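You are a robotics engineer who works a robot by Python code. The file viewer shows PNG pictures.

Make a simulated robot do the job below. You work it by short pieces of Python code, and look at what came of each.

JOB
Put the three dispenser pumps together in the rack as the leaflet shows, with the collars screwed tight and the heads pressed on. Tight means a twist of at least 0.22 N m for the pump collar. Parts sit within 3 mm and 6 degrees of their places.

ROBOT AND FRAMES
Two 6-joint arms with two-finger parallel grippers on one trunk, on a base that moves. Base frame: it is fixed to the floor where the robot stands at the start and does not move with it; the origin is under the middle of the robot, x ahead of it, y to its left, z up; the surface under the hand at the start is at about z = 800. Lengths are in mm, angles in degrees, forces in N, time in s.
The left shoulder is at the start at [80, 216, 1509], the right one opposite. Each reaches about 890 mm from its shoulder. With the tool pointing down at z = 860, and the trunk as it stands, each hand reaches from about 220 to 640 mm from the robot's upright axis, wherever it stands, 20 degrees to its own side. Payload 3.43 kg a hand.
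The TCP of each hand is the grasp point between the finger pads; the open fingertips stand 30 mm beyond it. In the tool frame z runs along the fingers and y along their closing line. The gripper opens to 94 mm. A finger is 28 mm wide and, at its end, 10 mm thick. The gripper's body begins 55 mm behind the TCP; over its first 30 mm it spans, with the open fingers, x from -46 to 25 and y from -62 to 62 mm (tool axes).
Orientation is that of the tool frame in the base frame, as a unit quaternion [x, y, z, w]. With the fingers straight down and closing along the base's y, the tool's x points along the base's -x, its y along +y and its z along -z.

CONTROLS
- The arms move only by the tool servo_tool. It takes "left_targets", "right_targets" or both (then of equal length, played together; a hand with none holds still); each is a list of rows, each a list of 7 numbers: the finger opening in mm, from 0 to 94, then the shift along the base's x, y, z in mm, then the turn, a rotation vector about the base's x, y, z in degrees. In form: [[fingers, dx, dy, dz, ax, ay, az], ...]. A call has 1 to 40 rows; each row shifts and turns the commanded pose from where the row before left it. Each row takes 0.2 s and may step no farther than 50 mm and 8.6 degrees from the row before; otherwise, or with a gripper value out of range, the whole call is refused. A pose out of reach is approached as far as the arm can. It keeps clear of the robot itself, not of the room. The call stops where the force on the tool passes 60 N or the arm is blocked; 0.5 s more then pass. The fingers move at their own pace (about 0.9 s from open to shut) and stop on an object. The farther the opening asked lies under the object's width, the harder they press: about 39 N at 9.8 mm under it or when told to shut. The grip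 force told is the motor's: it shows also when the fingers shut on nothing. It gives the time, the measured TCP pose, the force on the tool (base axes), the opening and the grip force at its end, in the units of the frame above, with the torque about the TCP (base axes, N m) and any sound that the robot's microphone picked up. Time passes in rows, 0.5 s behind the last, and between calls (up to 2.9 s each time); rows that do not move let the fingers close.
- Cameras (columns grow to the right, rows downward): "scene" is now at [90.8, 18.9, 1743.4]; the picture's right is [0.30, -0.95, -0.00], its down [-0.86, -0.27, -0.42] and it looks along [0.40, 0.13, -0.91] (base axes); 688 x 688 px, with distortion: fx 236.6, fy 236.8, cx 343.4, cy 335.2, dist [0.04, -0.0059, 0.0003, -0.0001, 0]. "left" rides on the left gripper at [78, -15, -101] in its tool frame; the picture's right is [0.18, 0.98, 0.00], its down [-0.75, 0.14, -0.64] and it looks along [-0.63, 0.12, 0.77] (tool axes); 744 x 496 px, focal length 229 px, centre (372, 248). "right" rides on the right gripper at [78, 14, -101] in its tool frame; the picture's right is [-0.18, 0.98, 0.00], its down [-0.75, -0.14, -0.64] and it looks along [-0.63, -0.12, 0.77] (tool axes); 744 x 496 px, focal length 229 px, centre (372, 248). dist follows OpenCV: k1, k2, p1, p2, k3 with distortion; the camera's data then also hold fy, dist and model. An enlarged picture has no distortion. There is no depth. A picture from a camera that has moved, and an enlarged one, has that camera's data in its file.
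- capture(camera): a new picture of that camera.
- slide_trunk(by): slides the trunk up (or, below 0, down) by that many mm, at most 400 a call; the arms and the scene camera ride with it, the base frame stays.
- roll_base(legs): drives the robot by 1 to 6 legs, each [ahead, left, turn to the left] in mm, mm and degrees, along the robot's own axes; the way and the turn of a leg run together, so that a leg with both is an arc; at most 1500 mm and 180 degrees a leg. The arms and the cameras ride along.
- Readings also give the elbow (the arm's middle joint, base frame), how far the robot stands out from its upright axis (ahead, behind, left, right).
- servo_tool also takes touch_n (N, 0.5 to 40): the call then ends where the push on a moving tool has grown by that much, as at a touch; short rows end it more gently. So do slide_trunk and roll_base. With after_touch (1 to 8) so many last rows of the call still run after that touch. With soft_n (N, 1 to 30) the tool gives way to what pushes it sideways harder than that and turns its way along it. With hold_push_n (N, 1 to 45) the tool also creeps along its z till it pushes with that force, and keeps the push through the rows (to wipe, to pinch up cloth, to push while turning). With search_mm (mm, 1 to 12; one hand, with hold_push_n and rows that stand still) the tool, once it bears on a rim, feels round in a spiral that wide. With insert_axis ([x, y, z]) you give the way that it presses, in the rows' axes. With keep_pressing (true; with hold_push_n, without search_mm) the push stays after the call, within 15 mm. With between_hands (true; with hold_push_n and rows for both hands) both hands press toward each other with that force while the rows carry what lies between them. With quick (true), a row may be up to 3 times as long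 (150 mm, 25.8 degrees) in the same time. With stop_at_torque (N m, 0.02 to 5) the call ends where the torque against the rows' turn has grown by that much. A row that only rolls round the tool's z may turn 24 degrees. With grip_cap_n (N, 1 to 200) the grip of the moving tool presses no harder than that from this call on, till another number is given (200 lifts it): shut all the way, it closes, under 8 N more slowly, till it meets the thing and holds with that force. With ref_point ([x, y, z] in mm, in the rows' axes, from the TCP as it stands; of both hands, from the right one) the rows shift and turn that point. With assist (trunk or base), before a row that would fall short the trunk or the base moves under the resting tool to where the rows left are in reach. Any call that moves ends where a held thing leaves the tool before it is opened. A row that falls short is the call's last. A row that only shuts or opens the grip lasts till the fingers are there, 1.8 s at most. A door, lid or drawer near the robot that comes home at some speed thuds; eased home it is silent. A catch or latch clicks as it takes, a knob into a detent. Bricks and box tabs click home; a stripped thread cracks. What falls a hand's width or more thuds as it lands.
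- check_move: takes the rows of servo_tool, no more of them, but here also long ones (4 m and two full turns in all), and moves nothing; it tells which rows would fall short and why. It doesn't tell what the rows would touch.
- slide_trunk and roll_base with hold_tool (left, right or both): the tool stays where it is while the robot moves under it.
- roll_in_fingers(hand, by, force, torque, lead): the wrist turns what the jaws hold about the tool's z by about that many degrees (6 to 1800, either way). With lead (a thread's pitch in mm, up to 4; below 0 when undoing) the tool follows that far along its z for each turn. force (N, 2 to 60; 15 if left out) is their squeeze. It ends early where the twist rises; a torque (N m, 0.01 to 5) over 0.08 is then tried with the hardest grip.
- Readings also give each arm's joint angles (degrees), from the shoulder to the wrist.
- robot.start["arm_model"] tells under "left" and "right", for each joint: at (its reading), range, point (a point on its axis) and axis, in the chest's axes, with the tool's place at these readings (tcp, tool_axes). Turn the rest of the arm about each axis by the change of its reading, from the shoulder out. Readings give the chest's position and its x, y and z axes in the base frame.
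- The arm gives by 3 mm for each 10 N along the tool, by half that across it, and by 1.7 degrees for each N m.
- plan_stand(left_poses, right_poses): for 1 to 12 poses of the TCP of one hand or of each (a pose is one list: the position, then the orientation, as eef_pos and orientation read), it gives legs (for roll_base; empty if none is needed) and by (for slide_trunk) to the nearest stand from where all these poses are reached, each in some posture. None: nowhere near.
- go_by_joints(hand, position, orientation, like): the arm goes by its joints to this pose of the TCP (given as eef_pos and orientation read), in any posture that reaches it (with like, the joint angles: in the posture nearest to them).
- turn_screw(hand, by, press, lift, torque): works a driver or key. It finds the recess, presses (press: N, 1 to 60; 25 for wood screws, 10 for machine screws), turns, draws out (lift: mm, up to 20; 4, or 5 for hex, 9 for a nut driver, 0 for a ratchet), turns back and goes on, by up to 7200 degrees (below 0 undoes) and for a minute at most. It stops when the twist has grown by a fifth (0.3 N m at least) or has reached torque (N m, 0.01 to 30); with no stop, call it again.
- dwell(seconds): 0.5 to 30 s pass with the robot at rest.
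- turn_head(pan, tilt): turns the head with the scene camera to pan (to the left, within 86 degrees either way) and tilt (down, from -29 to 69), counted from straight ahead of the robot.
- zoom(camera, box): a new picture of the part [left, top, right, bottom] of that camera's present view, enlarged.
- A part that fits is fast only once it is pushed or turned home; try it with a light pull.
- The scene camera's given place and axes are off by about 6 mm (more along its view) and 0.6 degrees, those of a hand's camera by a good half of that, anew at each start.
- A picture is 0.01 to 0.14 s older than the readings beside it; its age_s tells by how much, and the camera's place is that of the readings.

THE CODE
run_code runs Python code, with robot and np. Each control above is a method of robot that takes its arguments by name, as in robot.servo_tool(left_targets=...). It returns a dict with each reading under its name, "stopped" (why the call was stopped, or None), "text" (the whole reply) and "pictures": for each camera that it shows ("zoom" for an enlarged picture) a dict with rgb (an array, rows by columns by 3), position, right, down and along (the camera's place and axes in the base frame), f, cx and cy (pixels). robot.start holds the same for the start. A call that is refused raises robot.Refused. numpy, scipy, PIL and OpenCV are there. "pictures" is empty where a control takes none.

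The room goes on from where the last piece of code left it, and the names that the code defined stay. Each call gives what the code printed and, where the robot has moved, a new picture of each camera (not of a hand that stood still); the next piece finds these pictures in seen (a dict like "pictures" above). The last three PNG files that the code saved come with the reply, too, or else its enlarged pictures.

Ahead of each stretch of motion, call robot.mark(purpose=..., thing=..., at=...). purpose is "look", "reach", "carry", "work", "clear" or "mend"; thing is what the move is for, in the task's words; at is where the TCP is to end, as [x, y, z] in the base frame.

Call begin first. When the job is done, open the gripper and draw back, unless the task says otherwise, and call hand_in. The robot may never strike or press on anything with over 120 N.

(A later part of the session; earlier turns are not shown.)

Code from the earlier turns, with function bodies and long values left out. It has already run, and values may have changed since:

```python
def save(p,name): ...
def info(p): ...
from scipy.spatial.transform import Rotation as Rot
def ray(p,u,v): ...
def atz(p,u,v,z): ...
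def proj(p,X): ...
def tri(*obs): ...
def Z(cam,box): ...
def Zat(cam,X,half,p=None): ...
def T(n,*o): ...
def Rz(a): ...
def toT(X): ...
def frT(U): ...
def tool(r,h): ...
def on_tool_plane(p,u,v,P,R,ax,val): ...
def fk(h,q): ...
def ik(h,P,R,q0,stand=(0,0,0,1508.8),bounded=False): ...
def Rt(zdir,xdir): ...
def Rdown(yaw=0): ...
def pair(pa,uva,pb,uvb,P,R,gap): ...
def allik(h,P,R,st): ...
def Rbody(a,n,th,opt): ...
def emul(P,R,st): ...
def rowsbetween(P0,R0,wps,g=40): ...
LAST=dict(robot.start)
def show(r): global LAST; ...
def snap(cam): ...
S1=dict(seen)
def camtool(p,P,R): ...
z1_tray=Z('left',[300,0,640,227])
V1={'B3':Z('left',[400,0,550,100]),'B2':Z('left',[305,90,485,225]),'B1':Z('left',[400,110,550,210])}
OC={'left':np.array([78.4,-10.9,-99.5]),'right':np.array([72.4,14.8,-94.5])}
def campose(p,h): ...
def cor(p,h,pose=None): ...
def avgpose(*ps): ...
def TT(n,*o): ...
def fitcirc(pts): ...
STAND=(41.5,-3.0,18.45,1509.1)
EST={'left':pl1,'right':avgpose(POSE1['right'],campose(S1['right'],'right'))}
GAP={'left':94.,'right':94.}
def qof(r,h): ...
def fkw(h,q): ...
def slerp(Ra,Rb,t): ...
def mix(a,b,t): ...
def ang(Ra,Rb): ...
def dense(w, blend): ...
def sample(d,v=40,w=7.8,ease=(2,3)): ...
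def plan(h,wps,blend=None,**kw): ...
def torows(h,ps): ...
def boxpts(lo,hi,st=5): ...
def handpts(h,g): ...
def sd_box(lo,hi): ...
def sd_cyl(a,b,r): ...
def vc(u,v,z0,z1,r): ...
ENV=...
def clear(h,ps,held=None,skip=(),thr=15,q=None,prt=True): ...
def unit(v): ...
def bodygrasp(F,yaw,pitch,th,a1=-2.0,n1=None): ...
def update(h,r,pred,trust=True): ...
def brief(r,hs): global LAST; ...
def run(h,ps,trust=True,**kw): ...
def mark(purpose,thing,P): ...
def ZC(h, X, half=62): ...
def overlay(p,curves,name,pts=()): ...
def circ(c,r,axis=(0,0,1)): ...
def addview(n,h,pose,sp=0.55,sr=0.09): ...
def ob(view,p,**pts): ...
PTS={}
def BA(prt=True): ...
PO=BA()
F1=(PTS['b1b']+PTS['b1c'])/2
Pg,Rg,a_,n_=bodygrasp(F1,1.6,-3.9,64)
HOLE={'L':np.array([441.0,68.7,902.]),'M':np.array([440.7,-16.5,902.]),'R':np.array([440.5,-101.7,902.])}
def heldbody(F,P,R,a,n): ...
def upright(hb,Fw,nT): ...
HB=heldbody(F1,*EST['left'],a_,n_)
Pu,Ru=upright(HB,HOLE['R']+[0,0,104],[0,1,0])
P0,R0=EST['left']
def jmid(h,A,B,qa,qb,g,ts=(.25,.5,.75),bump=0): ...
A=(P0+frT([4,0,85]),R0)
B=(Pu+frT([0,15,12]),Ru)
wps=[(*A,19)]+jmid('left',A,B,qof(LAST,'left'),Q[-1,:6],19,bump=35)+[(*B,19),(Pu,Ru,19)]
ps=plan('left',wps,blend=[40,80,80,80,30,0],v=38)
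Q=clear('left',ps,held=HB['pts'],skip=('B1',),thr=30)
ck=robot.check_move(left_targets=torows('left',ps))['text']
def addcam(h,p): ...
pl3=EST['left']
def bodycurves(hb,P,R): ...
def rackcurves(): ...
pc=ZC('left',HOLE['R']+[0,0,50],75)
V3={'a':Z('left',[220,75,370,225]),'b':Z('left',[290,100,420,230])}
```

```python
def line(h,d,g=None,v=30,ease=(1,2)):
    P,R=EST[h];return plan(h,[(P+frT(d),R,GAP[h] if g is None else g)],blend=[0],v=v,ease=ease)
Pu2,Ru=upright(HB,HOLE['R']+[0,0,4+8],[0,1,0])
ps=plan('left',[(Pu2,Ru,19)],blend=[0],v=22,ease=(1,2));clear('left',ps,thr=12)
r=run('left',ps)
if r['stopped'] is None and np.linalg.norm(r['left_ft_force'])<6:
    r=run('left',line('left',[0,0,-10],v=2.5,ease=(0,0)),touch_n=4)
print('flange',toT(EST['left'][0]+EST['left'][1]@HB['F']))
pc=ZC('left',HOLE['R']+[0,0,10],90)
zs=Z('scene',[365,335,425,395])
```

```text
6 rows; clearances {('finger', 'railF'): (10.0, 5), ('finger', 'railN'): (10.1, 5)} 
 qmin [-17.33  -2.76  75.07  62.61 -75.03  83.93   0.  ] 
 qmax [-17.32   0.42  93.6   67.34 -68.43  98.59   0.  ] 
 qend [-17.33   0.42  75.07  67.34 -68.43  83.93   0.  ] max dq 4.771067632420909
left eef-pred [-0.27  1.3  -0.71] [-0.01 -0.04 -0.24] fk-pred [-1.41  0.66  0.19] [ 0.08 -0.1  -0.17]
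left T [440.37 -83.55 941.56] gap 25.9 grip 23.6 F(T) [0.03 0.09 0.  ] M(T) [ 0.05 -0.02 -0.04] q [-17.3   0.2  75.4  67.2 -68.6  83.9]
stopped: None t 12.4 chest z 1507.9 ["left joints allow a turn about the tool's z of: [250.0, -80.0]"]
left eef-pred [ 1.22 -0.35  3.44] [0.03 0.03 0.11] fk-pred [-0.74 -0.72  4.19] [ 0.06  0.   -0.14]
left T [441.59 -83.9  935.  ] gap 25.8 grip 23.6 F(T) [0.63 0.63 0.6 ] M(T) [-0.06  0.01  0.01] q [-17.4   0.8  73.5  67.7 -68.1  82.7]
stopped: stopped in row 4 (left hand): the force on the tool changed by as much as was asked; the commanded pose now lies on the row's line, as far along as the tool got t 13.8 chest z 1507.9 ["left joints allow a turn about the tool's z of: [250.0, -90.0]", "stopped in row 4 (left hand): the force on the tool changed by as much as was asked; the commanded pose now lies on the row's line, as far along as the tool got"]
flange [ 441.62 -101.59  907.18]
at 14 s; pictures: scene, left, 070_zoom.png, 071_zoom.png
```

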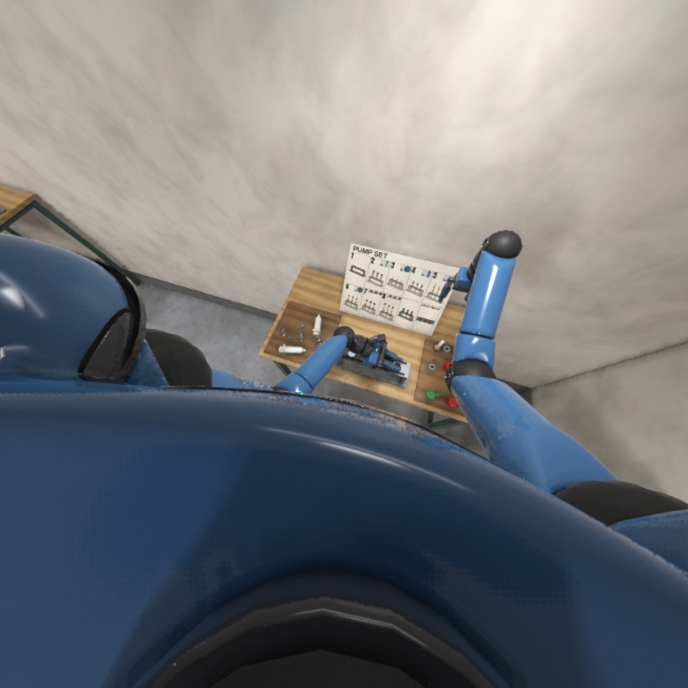

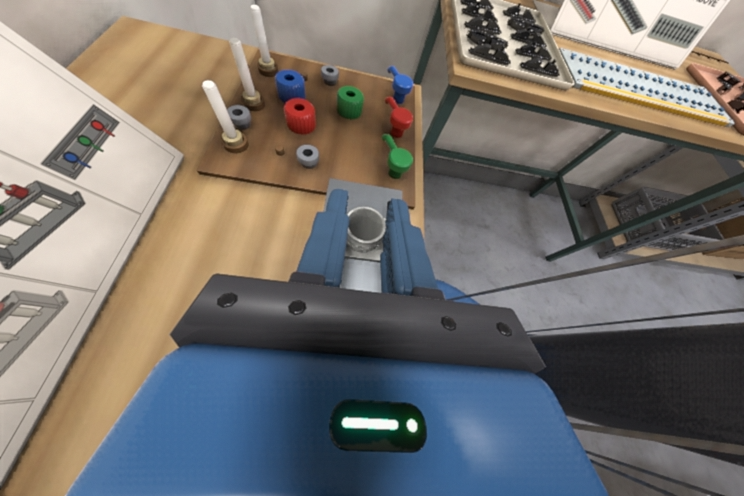

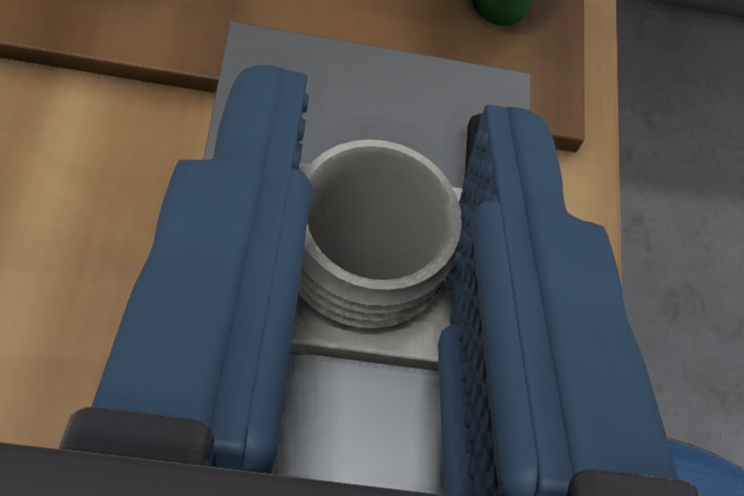

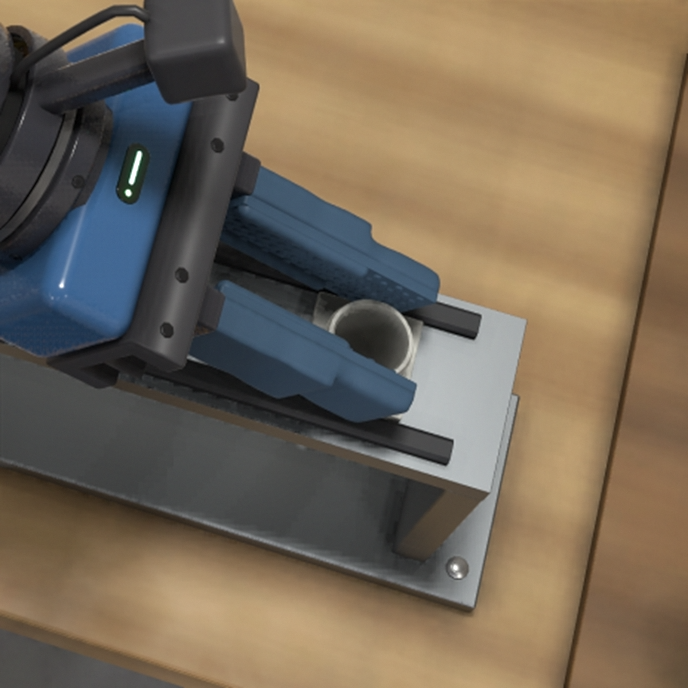

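```python
EST['left']=(frT([440.5,-83.7,935.2]),EST['left'][1]);addcam('left',seen['left']);pl4=EST['left'];print(toT(pl4[0]),toT(campose(seen['left'],'left')[0]))
V4={'a':Z('left',[180,0,400,180]),'b':Z('left',[300,50,440,190]),'rack':pc}
ENV['bodyR']=vc(*HOLE['R'][:2],815,923,14)
pB=cor(V1['B3'],'left',PO['l1'])
c_=[toT(atz(pB,*uv,841.2)) for uv in[(591,95),(533,355)]];tip=toT(atz(pB,33,290,819))
d=unit((tip-np.mean(c_,0))*[1,1,0]);F3=np.mean(c_,0)-1.15*d-[0,0,16.9];yaw3=np.degrees(np.arctan2(d[1],d[0]));print(c_,tip,F3,yaw3)
Pg,Rg,a_,n_=bodygrasp(F3,yaw3,-3.9,62)
HB3=heldbody(F3,Pg,Rg,a_,n_)
P0,R0=EST['left']
A=(P0+frT([0,22,45]),R0);pre=Pg+frT([0,0,45])-8*a_;B=(pre+frT([0,0,35]),Rg)
qg=[44,4,70,25,-91,-125]
wps=[(*A,42)]+jmid('left',A,B,qof(LAST,'left'),qg,42,bump=10)+[(*B,42),(pre,Rg,42)]
GAP['left']=42.
ps3=plan('left',wps,blend=[30,80,80,80,30,0],v=40,w=8.4)
Q=clear('left',ps3,thr=20)
print(robot.check_move(left_targets=torows('left',ps3))['text'])
# compare the two ways of standing it up at the middle hole
for nT,qb in(([0,1,0],[-3,-5,100,60,-90,95]),([-1,0,0],[-60,-17,110,-55,-66,-109])):
    Pu,Ru=upright(HB3,HOLE['M']+[0,0,104],nT);A2=(Pg+[0,0,85],Rg);B2=(Pu+[0,0,12],Ru)
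    w=[(*B,42),(Pg,Rg,42),(*A2,42)]+jmid('left',A2,B2,qg,qb,42,bump=35)+[(*B2,42),(Pu-[0,0,98],Ru,42)]
    print(nT,ang(Rg,Ru),ik('left',Pu,Ru,qb,STAND)[0],robot.check_move(left_targets=rowsbetween(P0,R0,[x[:2] for x in wps[:-2]+w]))['text'])
```

```text
[441.13 -83.75 935.44] [442.61 -83.86 935.98]
[array([381.51, 344.51, 841.2 ]), array([413.95, 354.16, 841.2 ])] [422.05 264.59 819.  ] [397.42 350.44 824.3 ] -73.98896037771816
25 rows; clearances {('finger', 'rack'): (12.3, 11), ('finger', 'railF'): (9.6, 0), ('finger', 'railN'): (9.6, 0), ('finger', 'bodyR'): (6.3, 0), ('body', 'railF'): (18.1, 0), ('body', 'railN'): (18.2, 0)} 
 qmin [ -16.33   -2.21   76.7    20.61 -101.92 -121.04    0.  ] 
 qmax [ 46.85   2.18  89.69  66.85 -69.74  86.49   0.  ] 
 qend [  46.85    2.18   81.4    20.61  -96.14 -121.04    0.  ] max dq 11.356579908022411
every row is in reach
[0, 1, 0] 168.31760651268735 [ -3.32  -5.17  99.24  61.85 -89.12  95.1 ] every row is in reach
[-1, 0, 0] 127.82731739140831 [ -60.23  -16.79  109.69  -57.28  -65.41 -107.85] every row is in reach
at 14 s; pictures: scene, 073_zoom.png, 074_zoom.png
```

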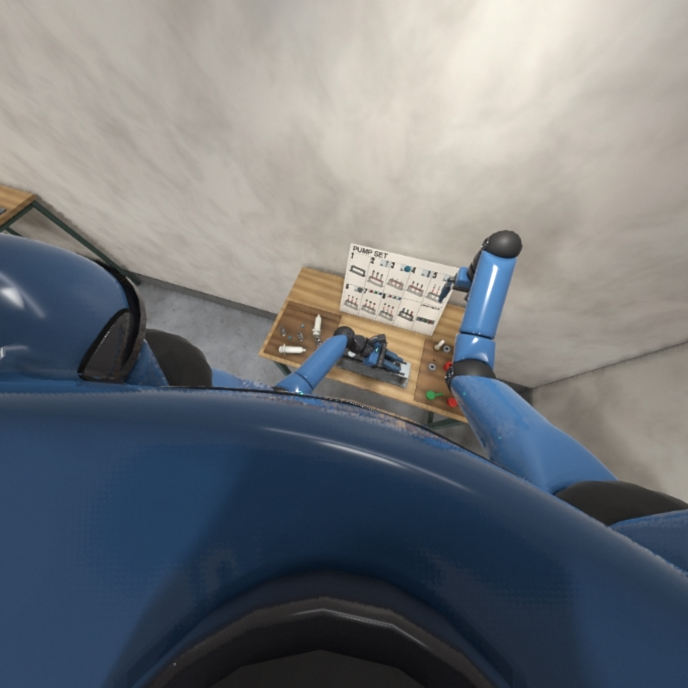

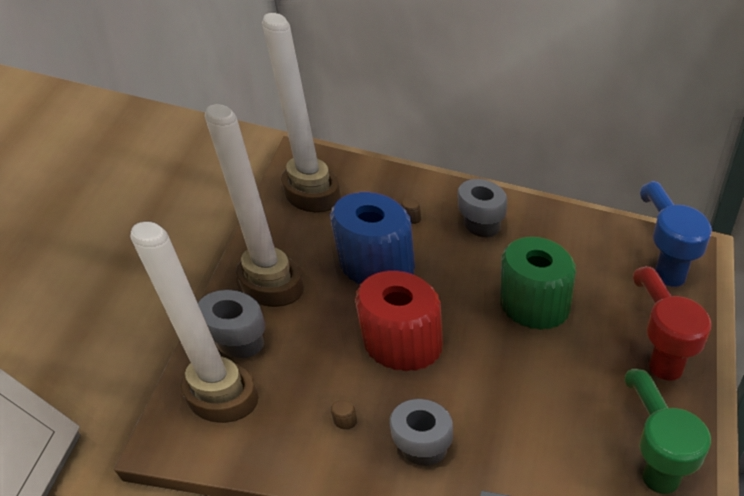

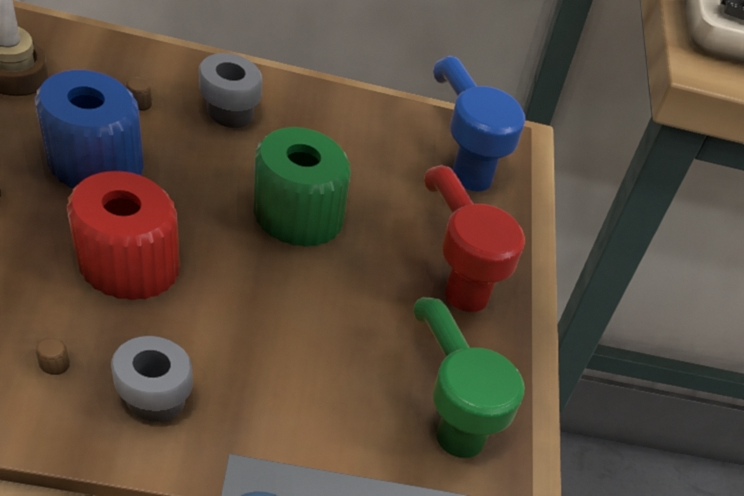

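```python
def bodygrasp2(F,yaw,pitch,th,opt,a1=-2.0):
    P,R,a,n=bodygrasp(F,yaw,pitch,th,a1)
    return P,(R if opt==-1 else R@np.diag([-1,-1,1.])),a,n
Pg,Rg,a_,n_=bodygrasp2(F3,yaw3,-3.9,60,1)
HB3=heldbody(F3,Pg,Rg,a_,n_)
A=(P0+frT([0,25,50]),R0);pre=Pg+frT([0,0,45])-8*a_;B=(pre+frT([0,-15,45]),Rg)
qg=[44,4,70,25,-91,54]
wps=[(*A,42)]+jmid('left',A,B,qof(LAST,'left'),qg,42,bump=15)+[(*B,42),(pre,Rg,42)]
ps3=plan('left',wps,blend=[30,80,80,80,30,0],v=40,w=8.)
Q=clear('left',ps3,thr=25)
print(robot.check_move(left_targets=torows('left',ps3))['text'])
nT=[-1,0,0];qb=[-60,-17,110,-55,-66,71]
Pu,Ru=upright(HB3,HOLE['M']+[0,0,104],nT);A2=(Pg+[0,0,85],Rg);B2=(Pu+[0,0,12],Ru)
w=[(*B,42),(Pg,Rg,42),(*A2,42)]+jmid('left',A2,B2,qg,qb,42,bump=35)+[(*B2,42),(Pu-[0,0,100],Ru,42)]
print(ang(R0,Rg),ang(Rg,Ru),ik('left',Pu,Ru,qb,STAND)[0],robot.check_move(left_targets=rowsbetween(P0,R0,[x[:2] for x in wps[:-2]+w]))['text'])
for X in (Pu,Pu-[0,0,100]):
    print('camera',toT(X+Ru@OC['left']),'hole px',proj(cor(dict(S1['left']),'left',(X,Ru)),frT(HOLE['M'])))
```

```text
17 rows; clearances {('finger', 'rack'): (13.3, 0), ('finger', 'railF'): (9.3, 0), ('finger', 'railN'): (9.3, 0), ('finger', 'bodyR'): (6.3, 0), ('body', 'rack'): (21.9, 0), ('body', 'railF'): (17.9, 0), ('body', 'railN'): (17.9, 0)} 
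 qmin [ -16.35   -2.98   76.57   22.08 -103.5    58.03    0.  ] 
 qmax [ 47.8    2.9   93.12  66.88 -69.68  89.47   0.  ] 
 qend [ 47.8    2.9   80.01  22.08 -96.9   58.03   0.  ] max dq 6.044819328099933
every row is in reach
40.955009051391926 127.82731739140833 [-59.54 -16.57 110.74 -54.52 -66.21  69.72] every row is in reach
camera [ 296.34  -28.04 1017.16] hole px [401.07  -3.62]
camera [296.34 -28.04 917.16] hole px [371.71 184.38]
at 14 s; pictures: scene
```

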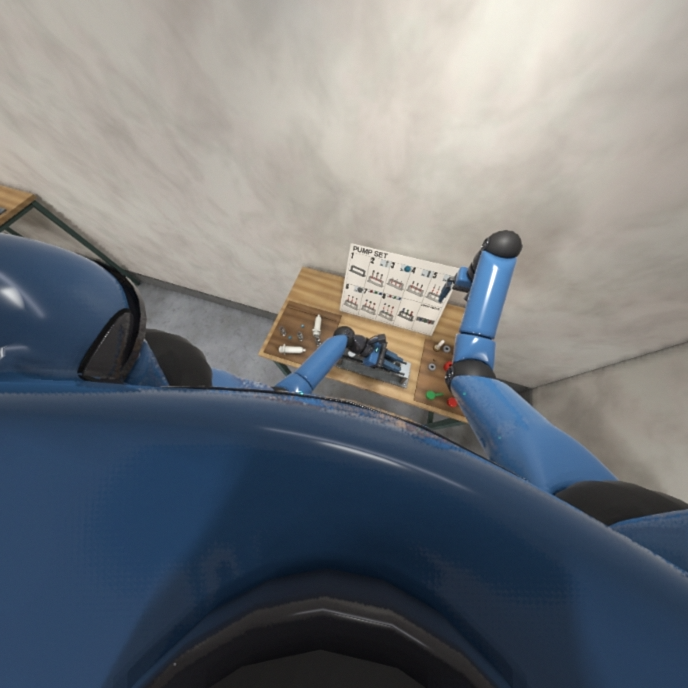

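```python
def hold(h,g,n=1): return [(EST[h][0],EST[h][1],float(g))]*n
mark('clear','pump body',A[0])
r=run('left',hold('left',42))
A=(EST['left'][0]+frT([0,25,50]),EST['left'][1])
wps=[(*A,42)]+jmid('left',A,B,qof(LAST,'left'),qg,42,bump=15)+[(*B,42),(pre,Rg,42)]
ps3=plan('left',wps,blend=[30,80,80,80,30,0],v=40,w=8.)
mark('reach','pump body',Pg)
r=run('left',ps3)
pa=ZC('left',F3+[10,-30,0],120);addcam('left',pa if False else Z('left',[0,0,744,496]))
pa=cor(Z('left',[250,120,490,280]),'left',EST['left'])
overlay(pa,bodycurves(HB3,Pg,Rg),'ov.png')
zs=Z('scene',[335,325,425,415]);save(zs,'zs.png')
```

```text
left eef-pred [-0.61 -1.8  -0.34] [ 0.05  0.   -0.06] fk-pred [-1.75 -0.44  0.85] [ 0.02  0.02 -0.18]
left T [440.92 -84.38 935.32] gap 41.9 grip 0.1 F(T) [-0.13 -0.38 -0.1 ] M(T) [-0.02 -0.03  0.03] q [-17.4   0.7  73.7  67.7 -68.1  82.8]
stopped: None t 14.6 chest z 1507.9 ["left joints allow a turn about the tool's z of: [250.0, -90.0]"]
left eef-pred [-0.14  0.45  1.13] [-0.08 -0.11  0.16] fk-pred [-2.5   0.92  1.73] [-0.18 -0.13  0.03]
left T [387.48 385.06 889.66] gap 41.9 grip 0.1 F(T) [-0.13  0.89  0.1 ] M(T) [0.02 0.02 0.  ] q [ 48.3   2.7  80.5  22.2 -97.4  57.7]
stopped: None t 18.4 chest z 1507.9 ["left joints allow a turn about the tool's z of: [230.0, -110.0]"]
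at 18 s; pictures: scene, left, ov.png, zs.png
```

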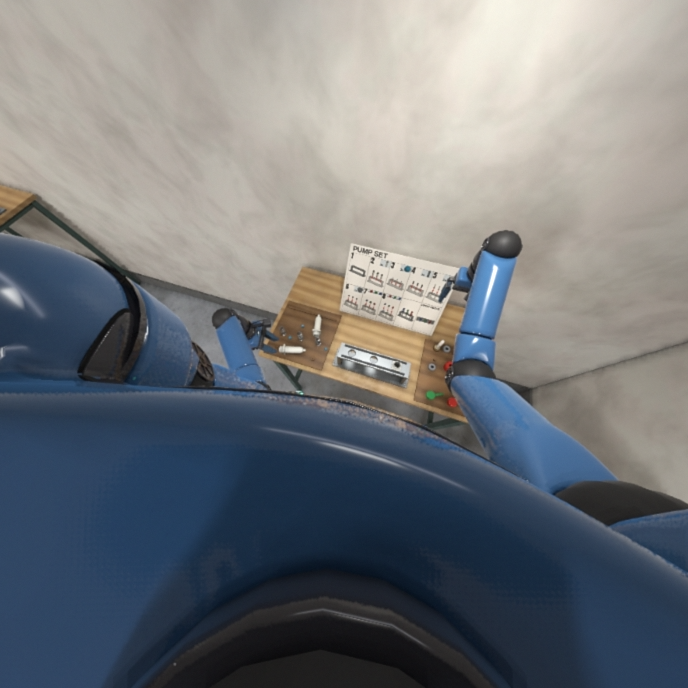

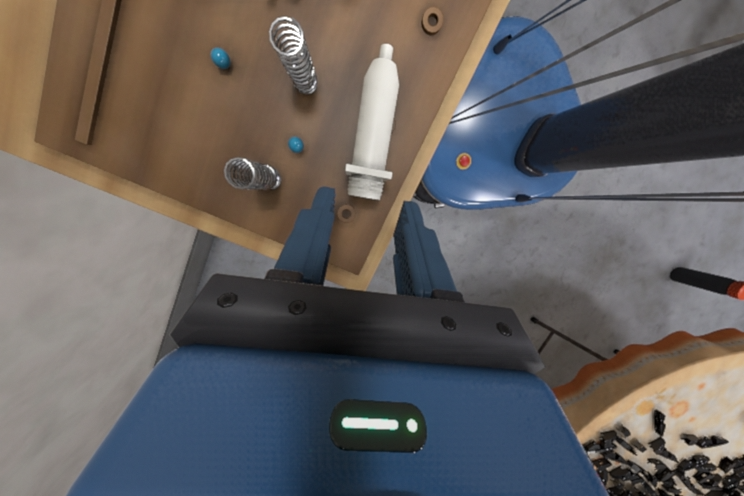

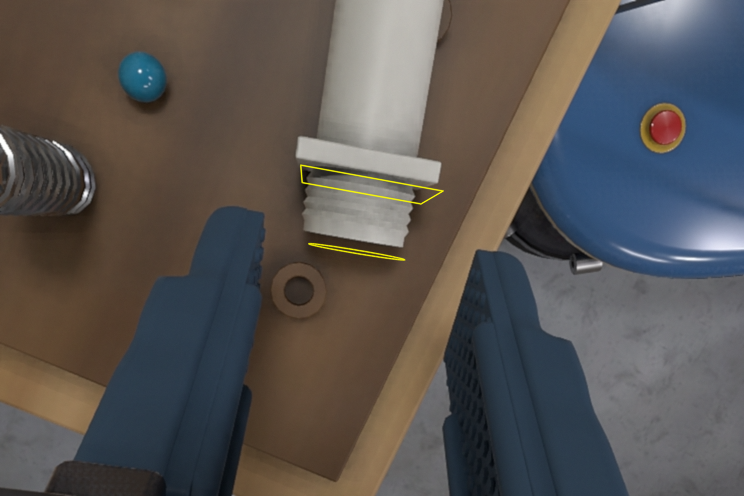

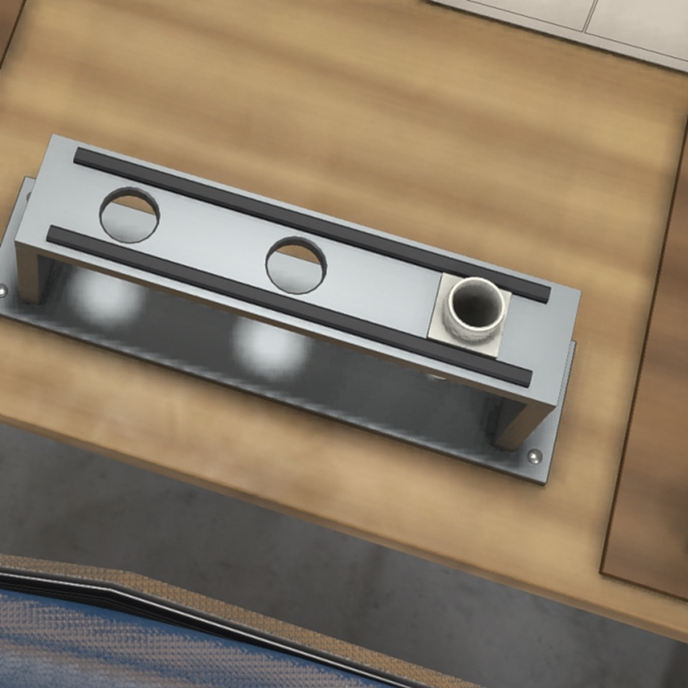

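```python
addview('l5','left',EST['left'])
W5={'neck':Z('left',[310,140,434,223]),'spr':Z('left',[195,5,405,205]),'tip':Z('left',[330,0,460,87])}
for k in W5: save(W5[k],f'w5{k}.png')
```

```text
at 18 s; pictures: w5neck.png, w5spr.png, w5tip.png
```

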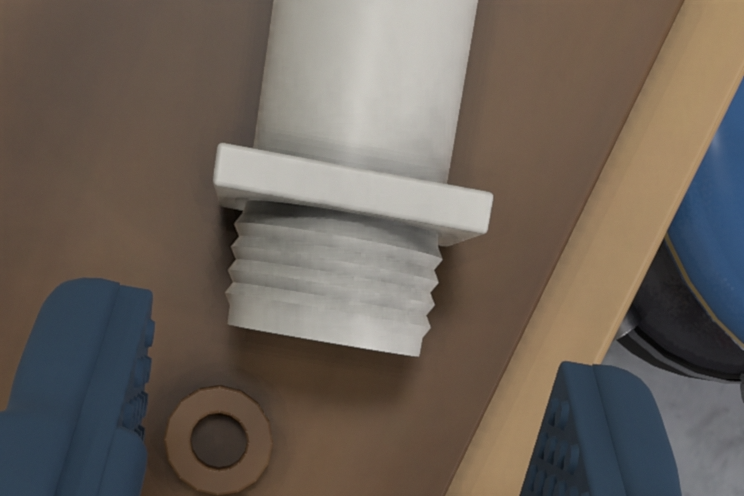

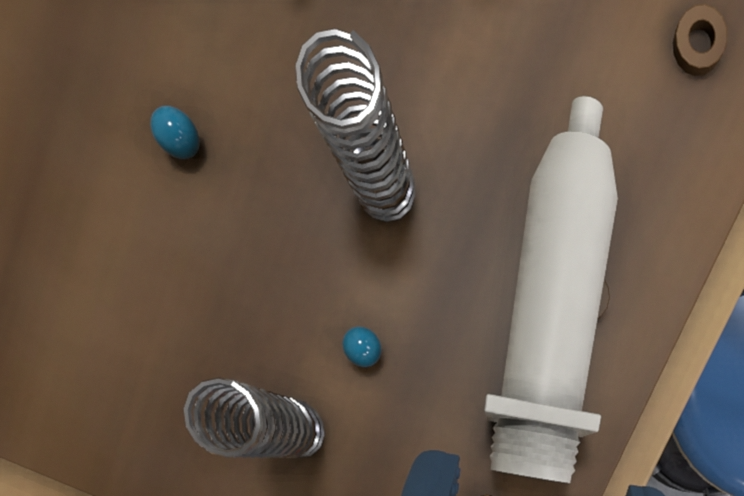

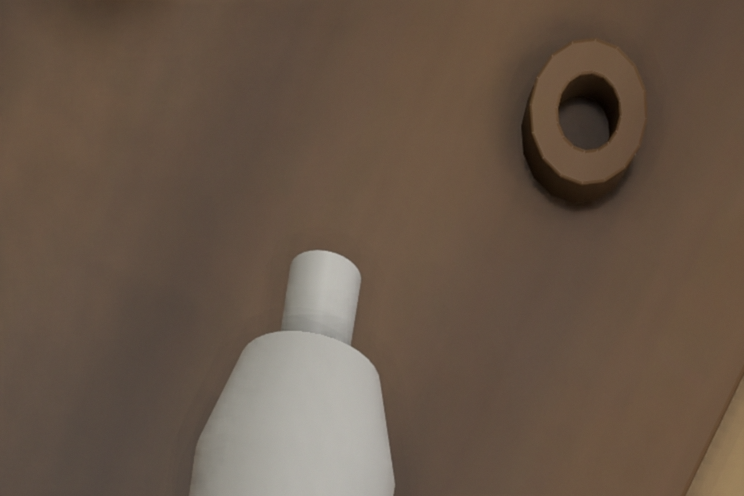

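```python
ob('l5',W5['neck'],b3a=(214,186),b3b=(487,234),b3c=(219,144),b3d=(493,193),ring1=(219,441))
ob('l5',W5['spr'],ball2=(175,132),ball3=(362,347),spr2=(339,79),spr3=(224,418))
ob('l5',W5['tip'],ring2=(589,112),b3t=(325,270))
ob('l1',V1['B3'],b3a=(533,355),b3b=(591,95),b3c=(507,358),b3d=(562,99),ring1=(643,299),b3t=(31,290))
ob('l1',z1_tray,ring2=(152,37))
PO=BA()
for n in PTS:
    if n[:2] in('b3','ri','ba','sp','rc','r1'): print(n,PTS[n])
pn=cor(W5['neck'],'left',PO['l5'])
zc=(PTS['b3a'][2]+PTS['b3b'][2])/2-16.5
print([toT(atz(pn,*uv,zc)) for uv in[(442,259),(438,282),(434,305),(430,328),(419,356),(228,324),(226,292),(228,269),(231,246),(234,223),(274,0),(478,0),(254,146),(447,182)]])
```

```text
OC {'left': array([  78.48,  -11.54, -101.01]), 'right': array([ 73.2,  14.9, -95.8])} DR {'left': array([-0.25,  0.05,  0.01]), 'right': array([-0., -0.,  0.])} d [-0.61  0.02 -0.1 ] [-0. -0. -0.] rms 0.26449380628964186
l0 [0.05 0.04 0.03] [-0.   -0.01 -0.01]
l1 [ 0.02 -0.07 -0.14] [-0.01 -0.01  0.05]
l2 [ 0.23 -0.16 -0.12] [0.   0.01 0.  ]
l5 [-0.31  0.2   0.24] [-0.01 -0.   -0.03]
outliers []
ball1 [457.37 187.02 812.77]
ball2 [528.35 320.73 813.47]
ball3 [460.   351.41 813.66]
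r1 [459.51 104.27 901.81]
rc [471.82 118.75 900.92]
spr1 [471.54 224.62 860.19]
spr2 [471.46 304.82 860.64]
spr3 [471.17 384.84 860.93]
b3a [414.94 354.03 841.49]
b3b [382.56 344.55 841.27]
b3c [416.28 349.45 841.89]
b3d [384.02 339.98 841.73]
b3t [423.42 263.72 824.06]
ring1 [401.44 384.51 812.05]
ring2 [401.62 224.46 810.7 ]
[array([384.47, 348.25, 824.88]), array([383.64, 351.17, 824.88]), array([382.8 , 354.12, 824.88]), array([381.95, 357.09, 824.88]), array([381.68, 361.1 , 824.88]), array([406.94, 368.39, 824.88]), array([408.88, 364.7 , 824.88]), array([409.85, 361.87, 824.88]), array([410.7 , 359.  , 824.88]), array([411.53, 356.16, 824.88]), array([418.11, 329.02, 824.88]), array([394.52, 317.27, 824.88]), array([413.13, 346.22, 824.88]), array([388.24, 339.1 , 824.88])]
at 18 s; pictures: none, as the robot has not moved
```

```python
EST['left']=PO['l5']
for k in('spr1','spr2','spr3'): ENV[k]=vc(*PTS[k][:2],804,861,10)
ENV['ring1']=vc(401.4,384.5,805,812,8.3)
F3=(PTS['b3a']+PTS['b3b'])/2-[0,0,17]
def bodygrasp3(F,yaw,pitch,th,opt,a1=-2.0,n1=None):
    P,R,a,n=bodygrasp(F,yaw,pitch,th,a1,n1)
    return P,(R if opt==-1 else R@np.diag([-1,-1,1.])),a,n
P0,R0=EST['left']
for th in (66,):
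    Pg,Rg,a_,n_=bodygrasp3(F3,-73.9,-0.3,th,1,n1=-10.8+28*np.cos(np.radians(th)))
    HB3=heldbody(F3,Pg,Rg,a_,n_)
    Pu,Ru=upright(HB3,HOLE['M']+[0,0,104],nT);A2=(Pg+[0,0,85],Rg);B2=(Pu+[0,0,12],Ru)
    w=[(Pg,Rg,42),(*A2,42)]+jmid('left',A2,B2,qg,qb,42,bump=35)+[(*B2,42),(Pu-[0,0,102],Ru,42),(Pu-[0,0,70]-25*Ru[:,2],Ru,42)]
    ck=robot.check_move(left_targets=rowsbetween(P0,R0,[x[:2] for x in w]))['text'];print(th,ck)
ps=plan('left',[(Pg+frT([0,0,18]),Rg,42),(Pg,Rg,42)],blend=[10,0],v=16,ease=(1,2))
clear('left',ps+[(Pg,Rg,26)],skip=('B3',))
if 'every row' in ck:
    r=run('left',ps+[(Pg,Rg,42),(Pg,Rg,19)])
    pb=ZC('left',F3+[10,-30,0],120);overlay(pb,bodycurves(HB3,*EST['left']),'ov.png')
```

```text
66 left hand would fall short: row 7, 8 (row 7: the arm would meet the robot's body; short by 112.0 mm and 1.0 degrees; no clear posture reaches the last pose from here; it does with the base -100.0 mm ahead and 0.0 to the left; it does with the tool turned by [-6.0, -2.0, -14.0] degrees about the base axes; with assist the robot looks for a place from which the rows are in reach)
6 rows; clearances {('finger', 'ring1'): (1.7, 5), ('finger', 'trayL'): (6.0, 4), ('finger', 'table'): (11.7, 4)} 
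 qmin [ 45.25   2.56  71.99  20.52 -95.67  57.67   0.  ] 
 qmax [ 47.37   3.5   79.27  21.78 -87.77  58.57   0.  ] 
 qend [ 45.25   3.5   71.99  20.53 -87.77  57.67   0.  ] max dq 2.7553111607624885
at 18 s; pictures: scene
```

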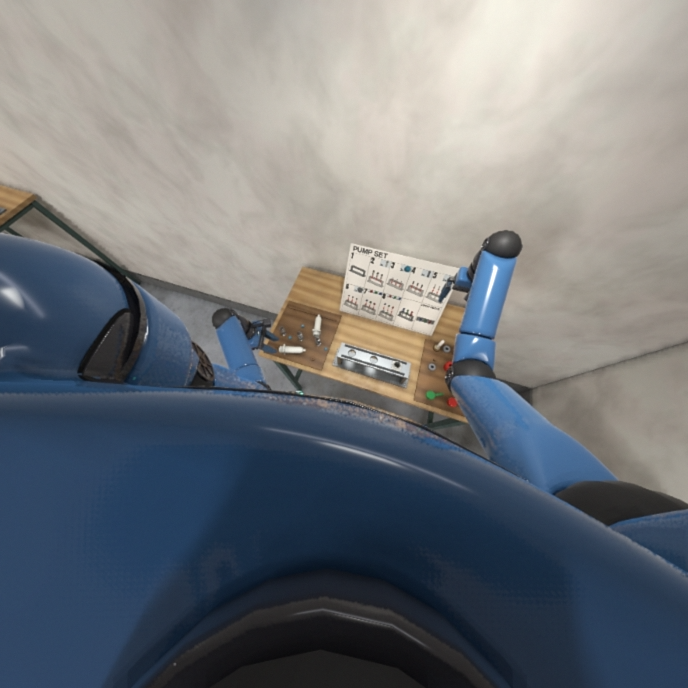

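```python
def leaned(F,yaw,pitch,th,opt,n2,phi):
    P,R,a,n=bodygrasp3(F,yaw,pitch,th,opt,n1=n2+28*np.cos(np.radians(th)))
    Rp=Rot.from_rotvec(a*np.radians(phi)).as_matrix();c=frT(F)
    return c+Rp@(P-c),Rp@R,a,n
for th,phi in ((62,6),(60,7)):
    Pg,Rg,a_,n_=leaned(F3,-73.9,-0.3,th,1,-11.5,phi)
    HB3=heldbody(F3,Pg,Rg,a_,n_)
    for du in (0,-15):
        Pu,Ru=upright(HB3,HOLE['M']+[du,0,104],nT);A2=(Pg+[0,0,85],Rg);B2=(Pu+[0,0,12],Ru)
        w=[(Pg,Rg,42),(*A2,42)]+jmid('left',A2,B2,qg,qb,42,bump=35)+[(*B2,42),(Pu-[0,0,102],Ru,42),(Pu-[0,0,50],Ru,42)]
        ck=robot.check_move(left_targets=rowsbetween(P0,R0,[x[:2] for x in w]))['text'];print(th,phi,du,toT(Ru[:,2]),ck[:120])
    ps=plan('left',[(Pg+frT([0,0,18]),Rg,40),(Pg,Rg,40)],blend=[10,0],v=16,ease=(1,2))
    clear('left',ps+[(Pg,Rg,26)],skip=('B3',))
```

```text
62 6 0 [ 0.88 -0.09 -0.47] every row is in reach
62 6 -15 [ 0.88 -0.09 -0.47] every row is in reach
6 rows; clearances {('finger', 'trayL'): (2.3, 4), ('finger', 'ring1'): (2.4, 5), ('finger', 'table'): (7.9, 4)} 
 qmin [ 48.24   1.46  71.94  23.05 -95.2   50.79   0.  ] 
 qmax [ 49.04   2.47  79.34  26.16 -85.97  56.7    0.  ] 
 qend [ 49.04   2.23  71.94  26.16 -85.97  50.79   0.  ] max dq 3.656661729962593
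60 7 0 [ 0.86 -0.11 -0.5 ] every row is in reach
60 7 -15 [ 0.86 -0.11 -0.5 ] every row is in reach
6 rows; clearances {('finger', 'trayL'): (1.7, 4), ('finger', 'ring1'): (2.7, 5), ('finger', 'table'): (7.4, 4)} 
 qmin [ 48.52   1.87  70.6   23.48 -95.26  48.72   0.  ] 
 qmax [ 50.27   2.73  79.1   28.01 -86.38  56.29   0.  ] 
 qend [ 50.27   2.73  70.6   28.01 -86.38  48.72   0.  ] max dq 3.4864730831135233
at 18 s; pictures: scene
```

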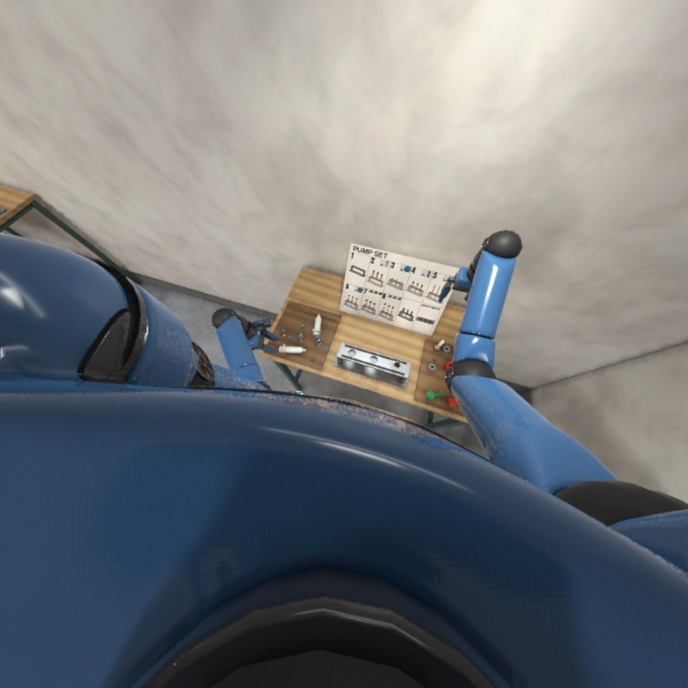

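```python
Pg,Rg,a_,n_=leaned(F3,-73.9,-0.3,62,1,-11.5,6)
ps=plan('left',[(Pg+frT([0,0,18]),Rg,40),(Pg,Rg,40)],blend=[10,0],v=16,ease=(1,2))
mark('reach','pump body',Pg)
r=run('left',ps+[(Pg,Rg,40),(Pg,Rg,19)])
addcam('left',Z('left',[0,0,744,496]))
HB3=heldbody(F3,*EST['left'],a_,n_)
pb=ZC('left',F3+[10,-30,0],130);overlay(pb,bodycurves(HB3,*EST['left']),'ov.png')
```

```text
left eef-pred [ 0.36 -1.    0.13] [0.05 0.17 0.2 ] fk-pred [-1.19 -1.76  1.02] [0.08 0.19 0.08]
left T [388.85 375.54 846.02] gap 25.7 grip 26.6 F(T) [ 0.28 -0.09 -0.4 ] M(T) [0.03 0.01 0.03] q [ 48.9   1.8  72.7  26.  -86.2  51.2]
stopped: None t 20.3 chest z 1507.9 ["left joints allow a turn about the tool's z of: [220.0, -120.0]"]
at 20 s; pictures: scene, left, ov.png
```

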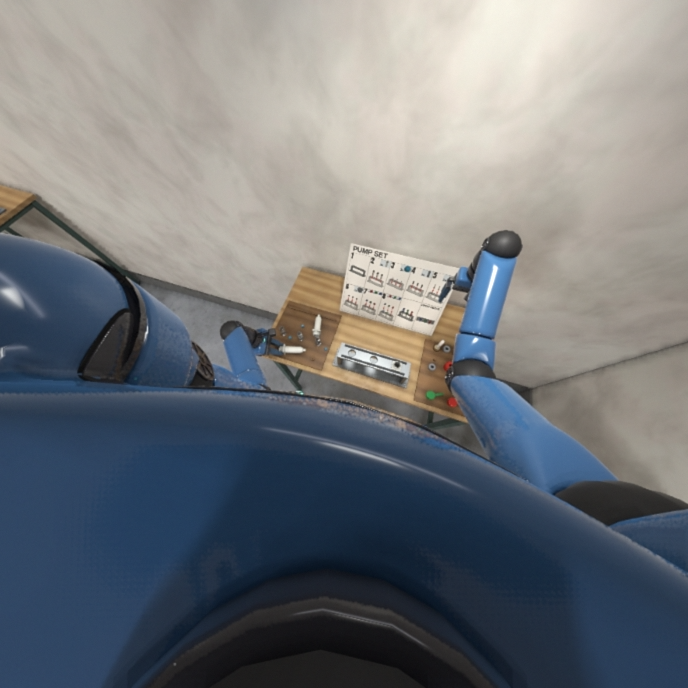

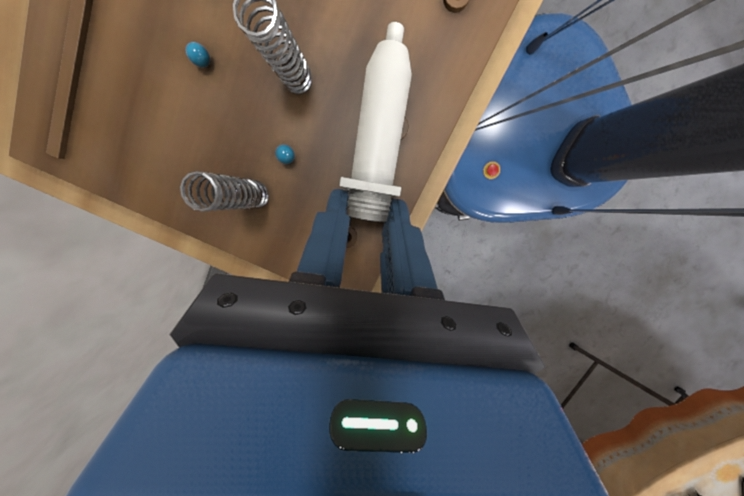

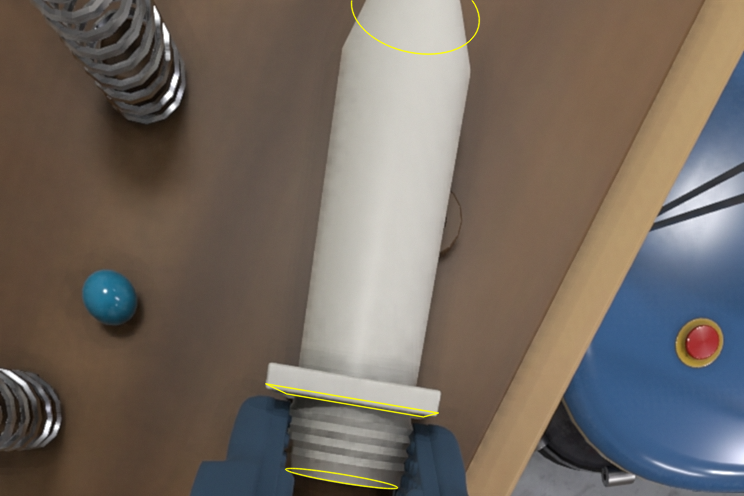

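```python
P0,R0=EST['left'];del ENV['B3']
Pu,Ru=upright(HB3,HOLE['M']+[0,0,88],nT)
A2=(P0+[0,0,85],R0);B2=(Pu+[0,0,34],Ru)
wps=[(*A2,19)]+jmid('left',A2,B2,qof(LAST,'left'),qb,19,bump=30)+[(*B2,19),(Pu,Ru,19)]
ps=plan('left',wps,blend=[40,80,80,80,22,0],v=38)
Q=clear('left',ps,held=HB3['pts'],thr=30)
clear('left',ps[:-3],held=HB3['pts'],thr=20)
ck=robot.check_move(left_targets=torows('left',ps))['text'];print(ck)
```

```text
23 rows; clearances {('finger', 'table'): (15.0, 0), ('finger', 'trayL'): (9.3, 0), ('finger', 'ring1'): (8.0, 0), ('held', 'table'): (11.5, 0), ('held', 'trayL'): (5.8, 0), ('held', 'ring1'): (12.1, 0), ('held', 'rack'): (-20.4, 15), ('held', 'railN'): (8.4, 15), ('held', 'railF'): (1.0, 16)} 
 qmin [-58.25 -19.99  75.25 -56.55 -97.96  52.05   0.  ] 
 qmax [ 48.9    1.4  115.72  26.06 -56.7   70.84   0.  ] 
 qend [-58.25 -19.59 108.76 -56.55 -56.7   70.84   0.  ] max dq 9.12100487901904
20 rows; clearances {('finger', 'table'): (15.0, 0), ('finger', 'trayL'): (9.3, 0), ('finger', 'ring1'): (8.0, 0), ('held', 'table'): (11.5, 0), ('held', 'trayL'): (5.8, 0), ('held', 'ring1'): (12.1, 0), ('held', 'rack'): (-20.4, 15), ('held', 'railN'): (8.4, 15), ('held', 'railF'): (1.0, 16)} 
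 qmin [-54.22 -19.94  75.25 -49.79 -97.96  52.05   0.  ] 
 qmax [ 48.9    1.4  115.72  26.06 -62.64  65.14   0.  ] 
 qend [-54.22 -19.94 115.57 -49.79 -62.64  65.14   0.  ] max dq 9.12100487901904
every row is in reach
at 20 s; pictures: scene
```

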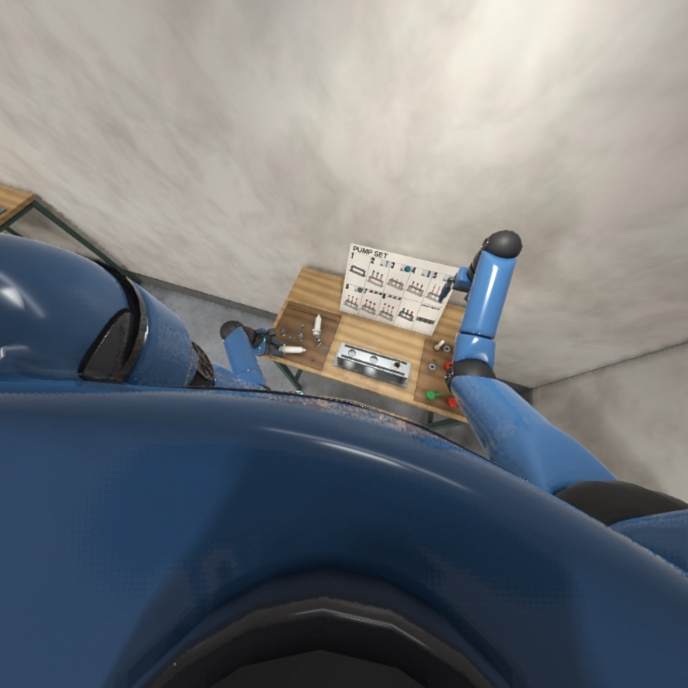

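```python
def clearmin(h,ps,held=None,skip=()):
    m=1e9
    for a,b in zip(ps,ps[1:]):
        for t in(.5,1):
            P,R,g=mix(a,b,t);pts=handpts(h,g)
            if held is not None: pts['held']=held
            W=toT(np.vstack(list(pts.values()))@R.T+P)
            m=min(m,min(f(W).min() for e,f in ENV.items() if e not in skip))
    return m
wps=[(*A2,19),(frT([425,190,1040]),slerp(R0,Ru,.5),19),(*B2,19),(Pu,Ru,19)]
ps=plan('left',wps,blend=[40,90,22,0],v=38)
Q=clear('left',ps,held=HB3['pts'],thr=30)
m=clearmin('left',ps[3:-4],HB3['pts']);print(m)
ck=robot.check_move(left_targets=torows('left',ps))['text'];print(ck)
if 'every row' in ck and m>15 and Q[:,4].min()>-111:
    mark('carry','pump body',Pu-[0,0,83])
    r=run('left',ps)
    addcam('left',Z('left',[0,0,744,496]))
    pc=ZC('left',HOLE['M']+[0,0,35],150);overlay(pc,bodycurves(HB3,*EST['left'])+rackcurves(),'ov.png')
```

```text
22 rows; clearances {('finger', 'table'): (15.0, 0), ('finger', 'trayL'): (9.3, 0), ('finger', 'ring1'): (8.0, 0), ('held', 'table'): (11.5, 0), ('held', 'trayL'): (5.8, 0), ('held', 'ring1'): (12.1, 0), ('held', 'railN'): (9.6, 21), ('held', 'rack'): (-3.0, 21), ('held', 'railF'): (10.0, 21)} 
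 qmin [-58.25 -27.71  75.27 -56.55 -97.94  50.51   0.  ] 
 qmax [ 48.9    1.4  129.33  26.13 -56.7   70.84   0.  ] 
 qend [-58.25 -19.59 108.76 -56.55 -56.7   70.84   0.  ] max dq 9.420673807017877
23.316116804930616
every row is in reach
left eef-pred [ 0.76 -0.38  0.6 ] [-0.09  0.09 -0.1 ] fk-pred [-0.99 -0.93  1.08] [-0.12 -0.09  0.02]
left T [ 419.72  -14.54 1018.11] gap 25.7 grip 26.2 F(T) [ 0.16 -0.47 -0.7 ] M(T) [ 0.01 -0.03 -0.01] q [-58.6 -19.6 108.9 -56.7 -57.   71.1]
stopped: None t 25.1 chest z 1507.9 ["left joints allow a turn about the tool's z of: [240.0, -100.0]"]
at 25 s; pictures: scene, left, ov.png
```

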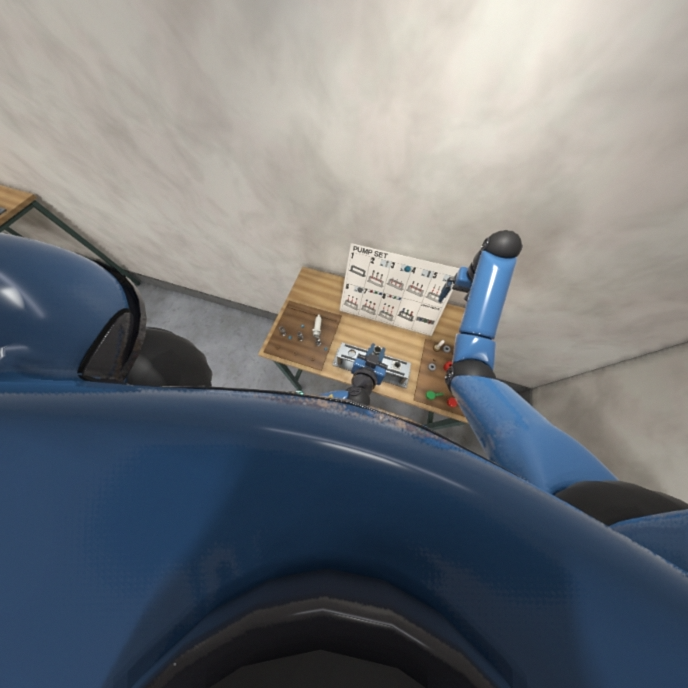

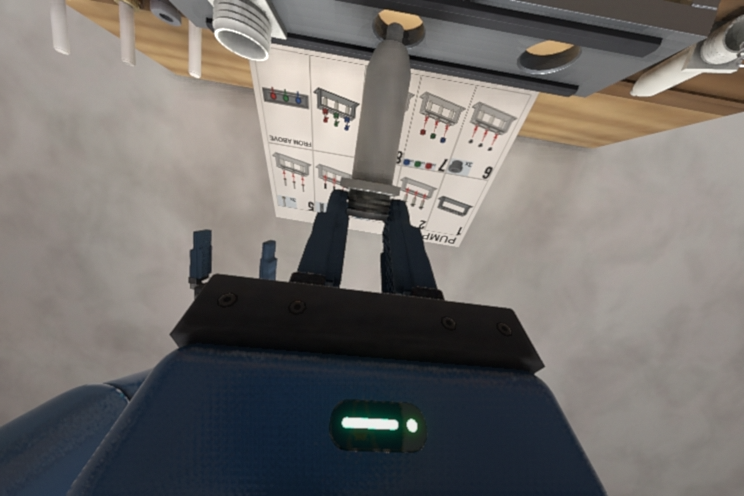

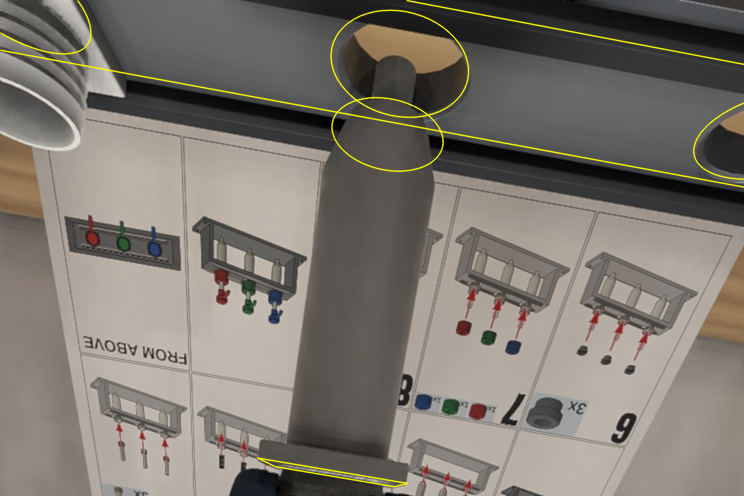

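```python
for k in HOLE: HOLE[k]=HOLE[k]+[0.8,0,0]
def run(h,ps,**kw):
    P0,R0=EST[h]
    r=robot.servo_tool(**{h+'_targets':torows(h,ps)},**kw);GAP[h]=ps[-1][2];pred=ps[-1][:2]
    if r['stopped'] is not None or kw.get('hold_push_n'):
        e=tool(r,h);path=[(P0,R0,0)]+list(ps);c=[mix(a,b,t) for a,b in zip(path,path[1:]) for t in np.linspace(0,1,41)]
        k=int(np.argmin([np.linalg.norm(x[0]-e[0])+ang(x[1],e[1]) for x in c]));pred=c[k][:2]
        if kw.get('hold_push_n'): pred=(pred[0]+pred[1][:,2]*((e[0]-pred[0])@pred[1][:,2]),pred[1])
    st_=r['stopped'];r2=dict(r);r2['stopped']=None;update(h,r2,pred);brief(r,[h]);return r
def brief(r,hs):
    global LAST
    LAST=r
    for h in hs: print(h,'T',toT(EST[h][0]),'gap',r[h+'_finger_gap'],'grip',r[h+'_grip_force'],'F(T)',toT(r[h+'_ft_force']),'M(T)',toT(r[h+'_torque']),'q',qof(r,h))
    ex=[l for l in r['text'].split('\n') if not any(l.startswith(k) for k in('left_','right_','time_s','trunk','robot x','stands','chest','head pan','left joints','right joints','stopped in'))]
    print('stopped:',(r['stopped'] or 'None')[:200],'t',r['time_s'],ex)
Pu2,Ru=upright(HB3,HOLE['M']+[0,0.4,5+7],nT)
ps=plan('left',[(Pu2,Ru,19)],blend=[0],v=20,ease=(1,2));clear('left',ps,thr=12)
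r=run('left',ps)
if r['stopped'] is None and np.linalg.norm(r['left_ft_force'])<6:
    r=run('left',line('left',[0,0,-10],v=2.5,ease=(0,0)),touch_n=4)
print('flange',toT(EST['left'][0]+EST['left'][1]@HB3['F']))
pc=ZC('left',HOLE['M']+[0,0,0],100)
zs=Z('scene',[345,325,415,395])
```

```text
6 rows; clearances {} 
 qmin [-58.17 -19.36  92.48 -65.22 -55.84  72.21   0.  ] 
 qmax [-58.04 -16.66 107.1  -57.28 -49.98  85.25   0.  ] 
 qend [-58.04 -16.66  92.48 -65.22 -49.98  85.25   0.  ] max dq 3.7228682541460216
left eef-pred [ 0.27  0.17 -0.5 ] [-0.05  0.08  0.06] fk-pred [-1.5  -0.6   0.68] [-0.01 -0.07  0.09]
left T [420.35 -13.95 941.72] gap 25.4 grip 26.5 F(T) [-0.64  1.58  0.6 ] M(T) [ 0.05 -0.01  0.02] q [-58.5 -16.7  92.6 -65.3 -50.5  85.5]
stopped: None t 26.6 []
left eef-pred [-0.14 -0.84  0.03] [-0.07  0.06 -0.12] fk-pred [-2.   -0.24  0.54] [-0.06 -0.1   0.04]
left T [420.3  -14.24 934.98] gap 25.4 grip 26.8 F(T) [1.07 1.01 1.4 ] M(T) [ 0.05 -0.05  0.02] q [-58.5 -16.4  91.  -66.3 -49.9  87.1]
stopped: stopped in row 4 (left hand): the force on the tool changed by as much as was asked; the commanded pose now lies on the row's line, as far along as the tool got t 28.0 []
flange [441.52 -16.36 907.07]
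at 28 s; pictures: scene, left, 112_zoom.png, 113_zoom.png
```

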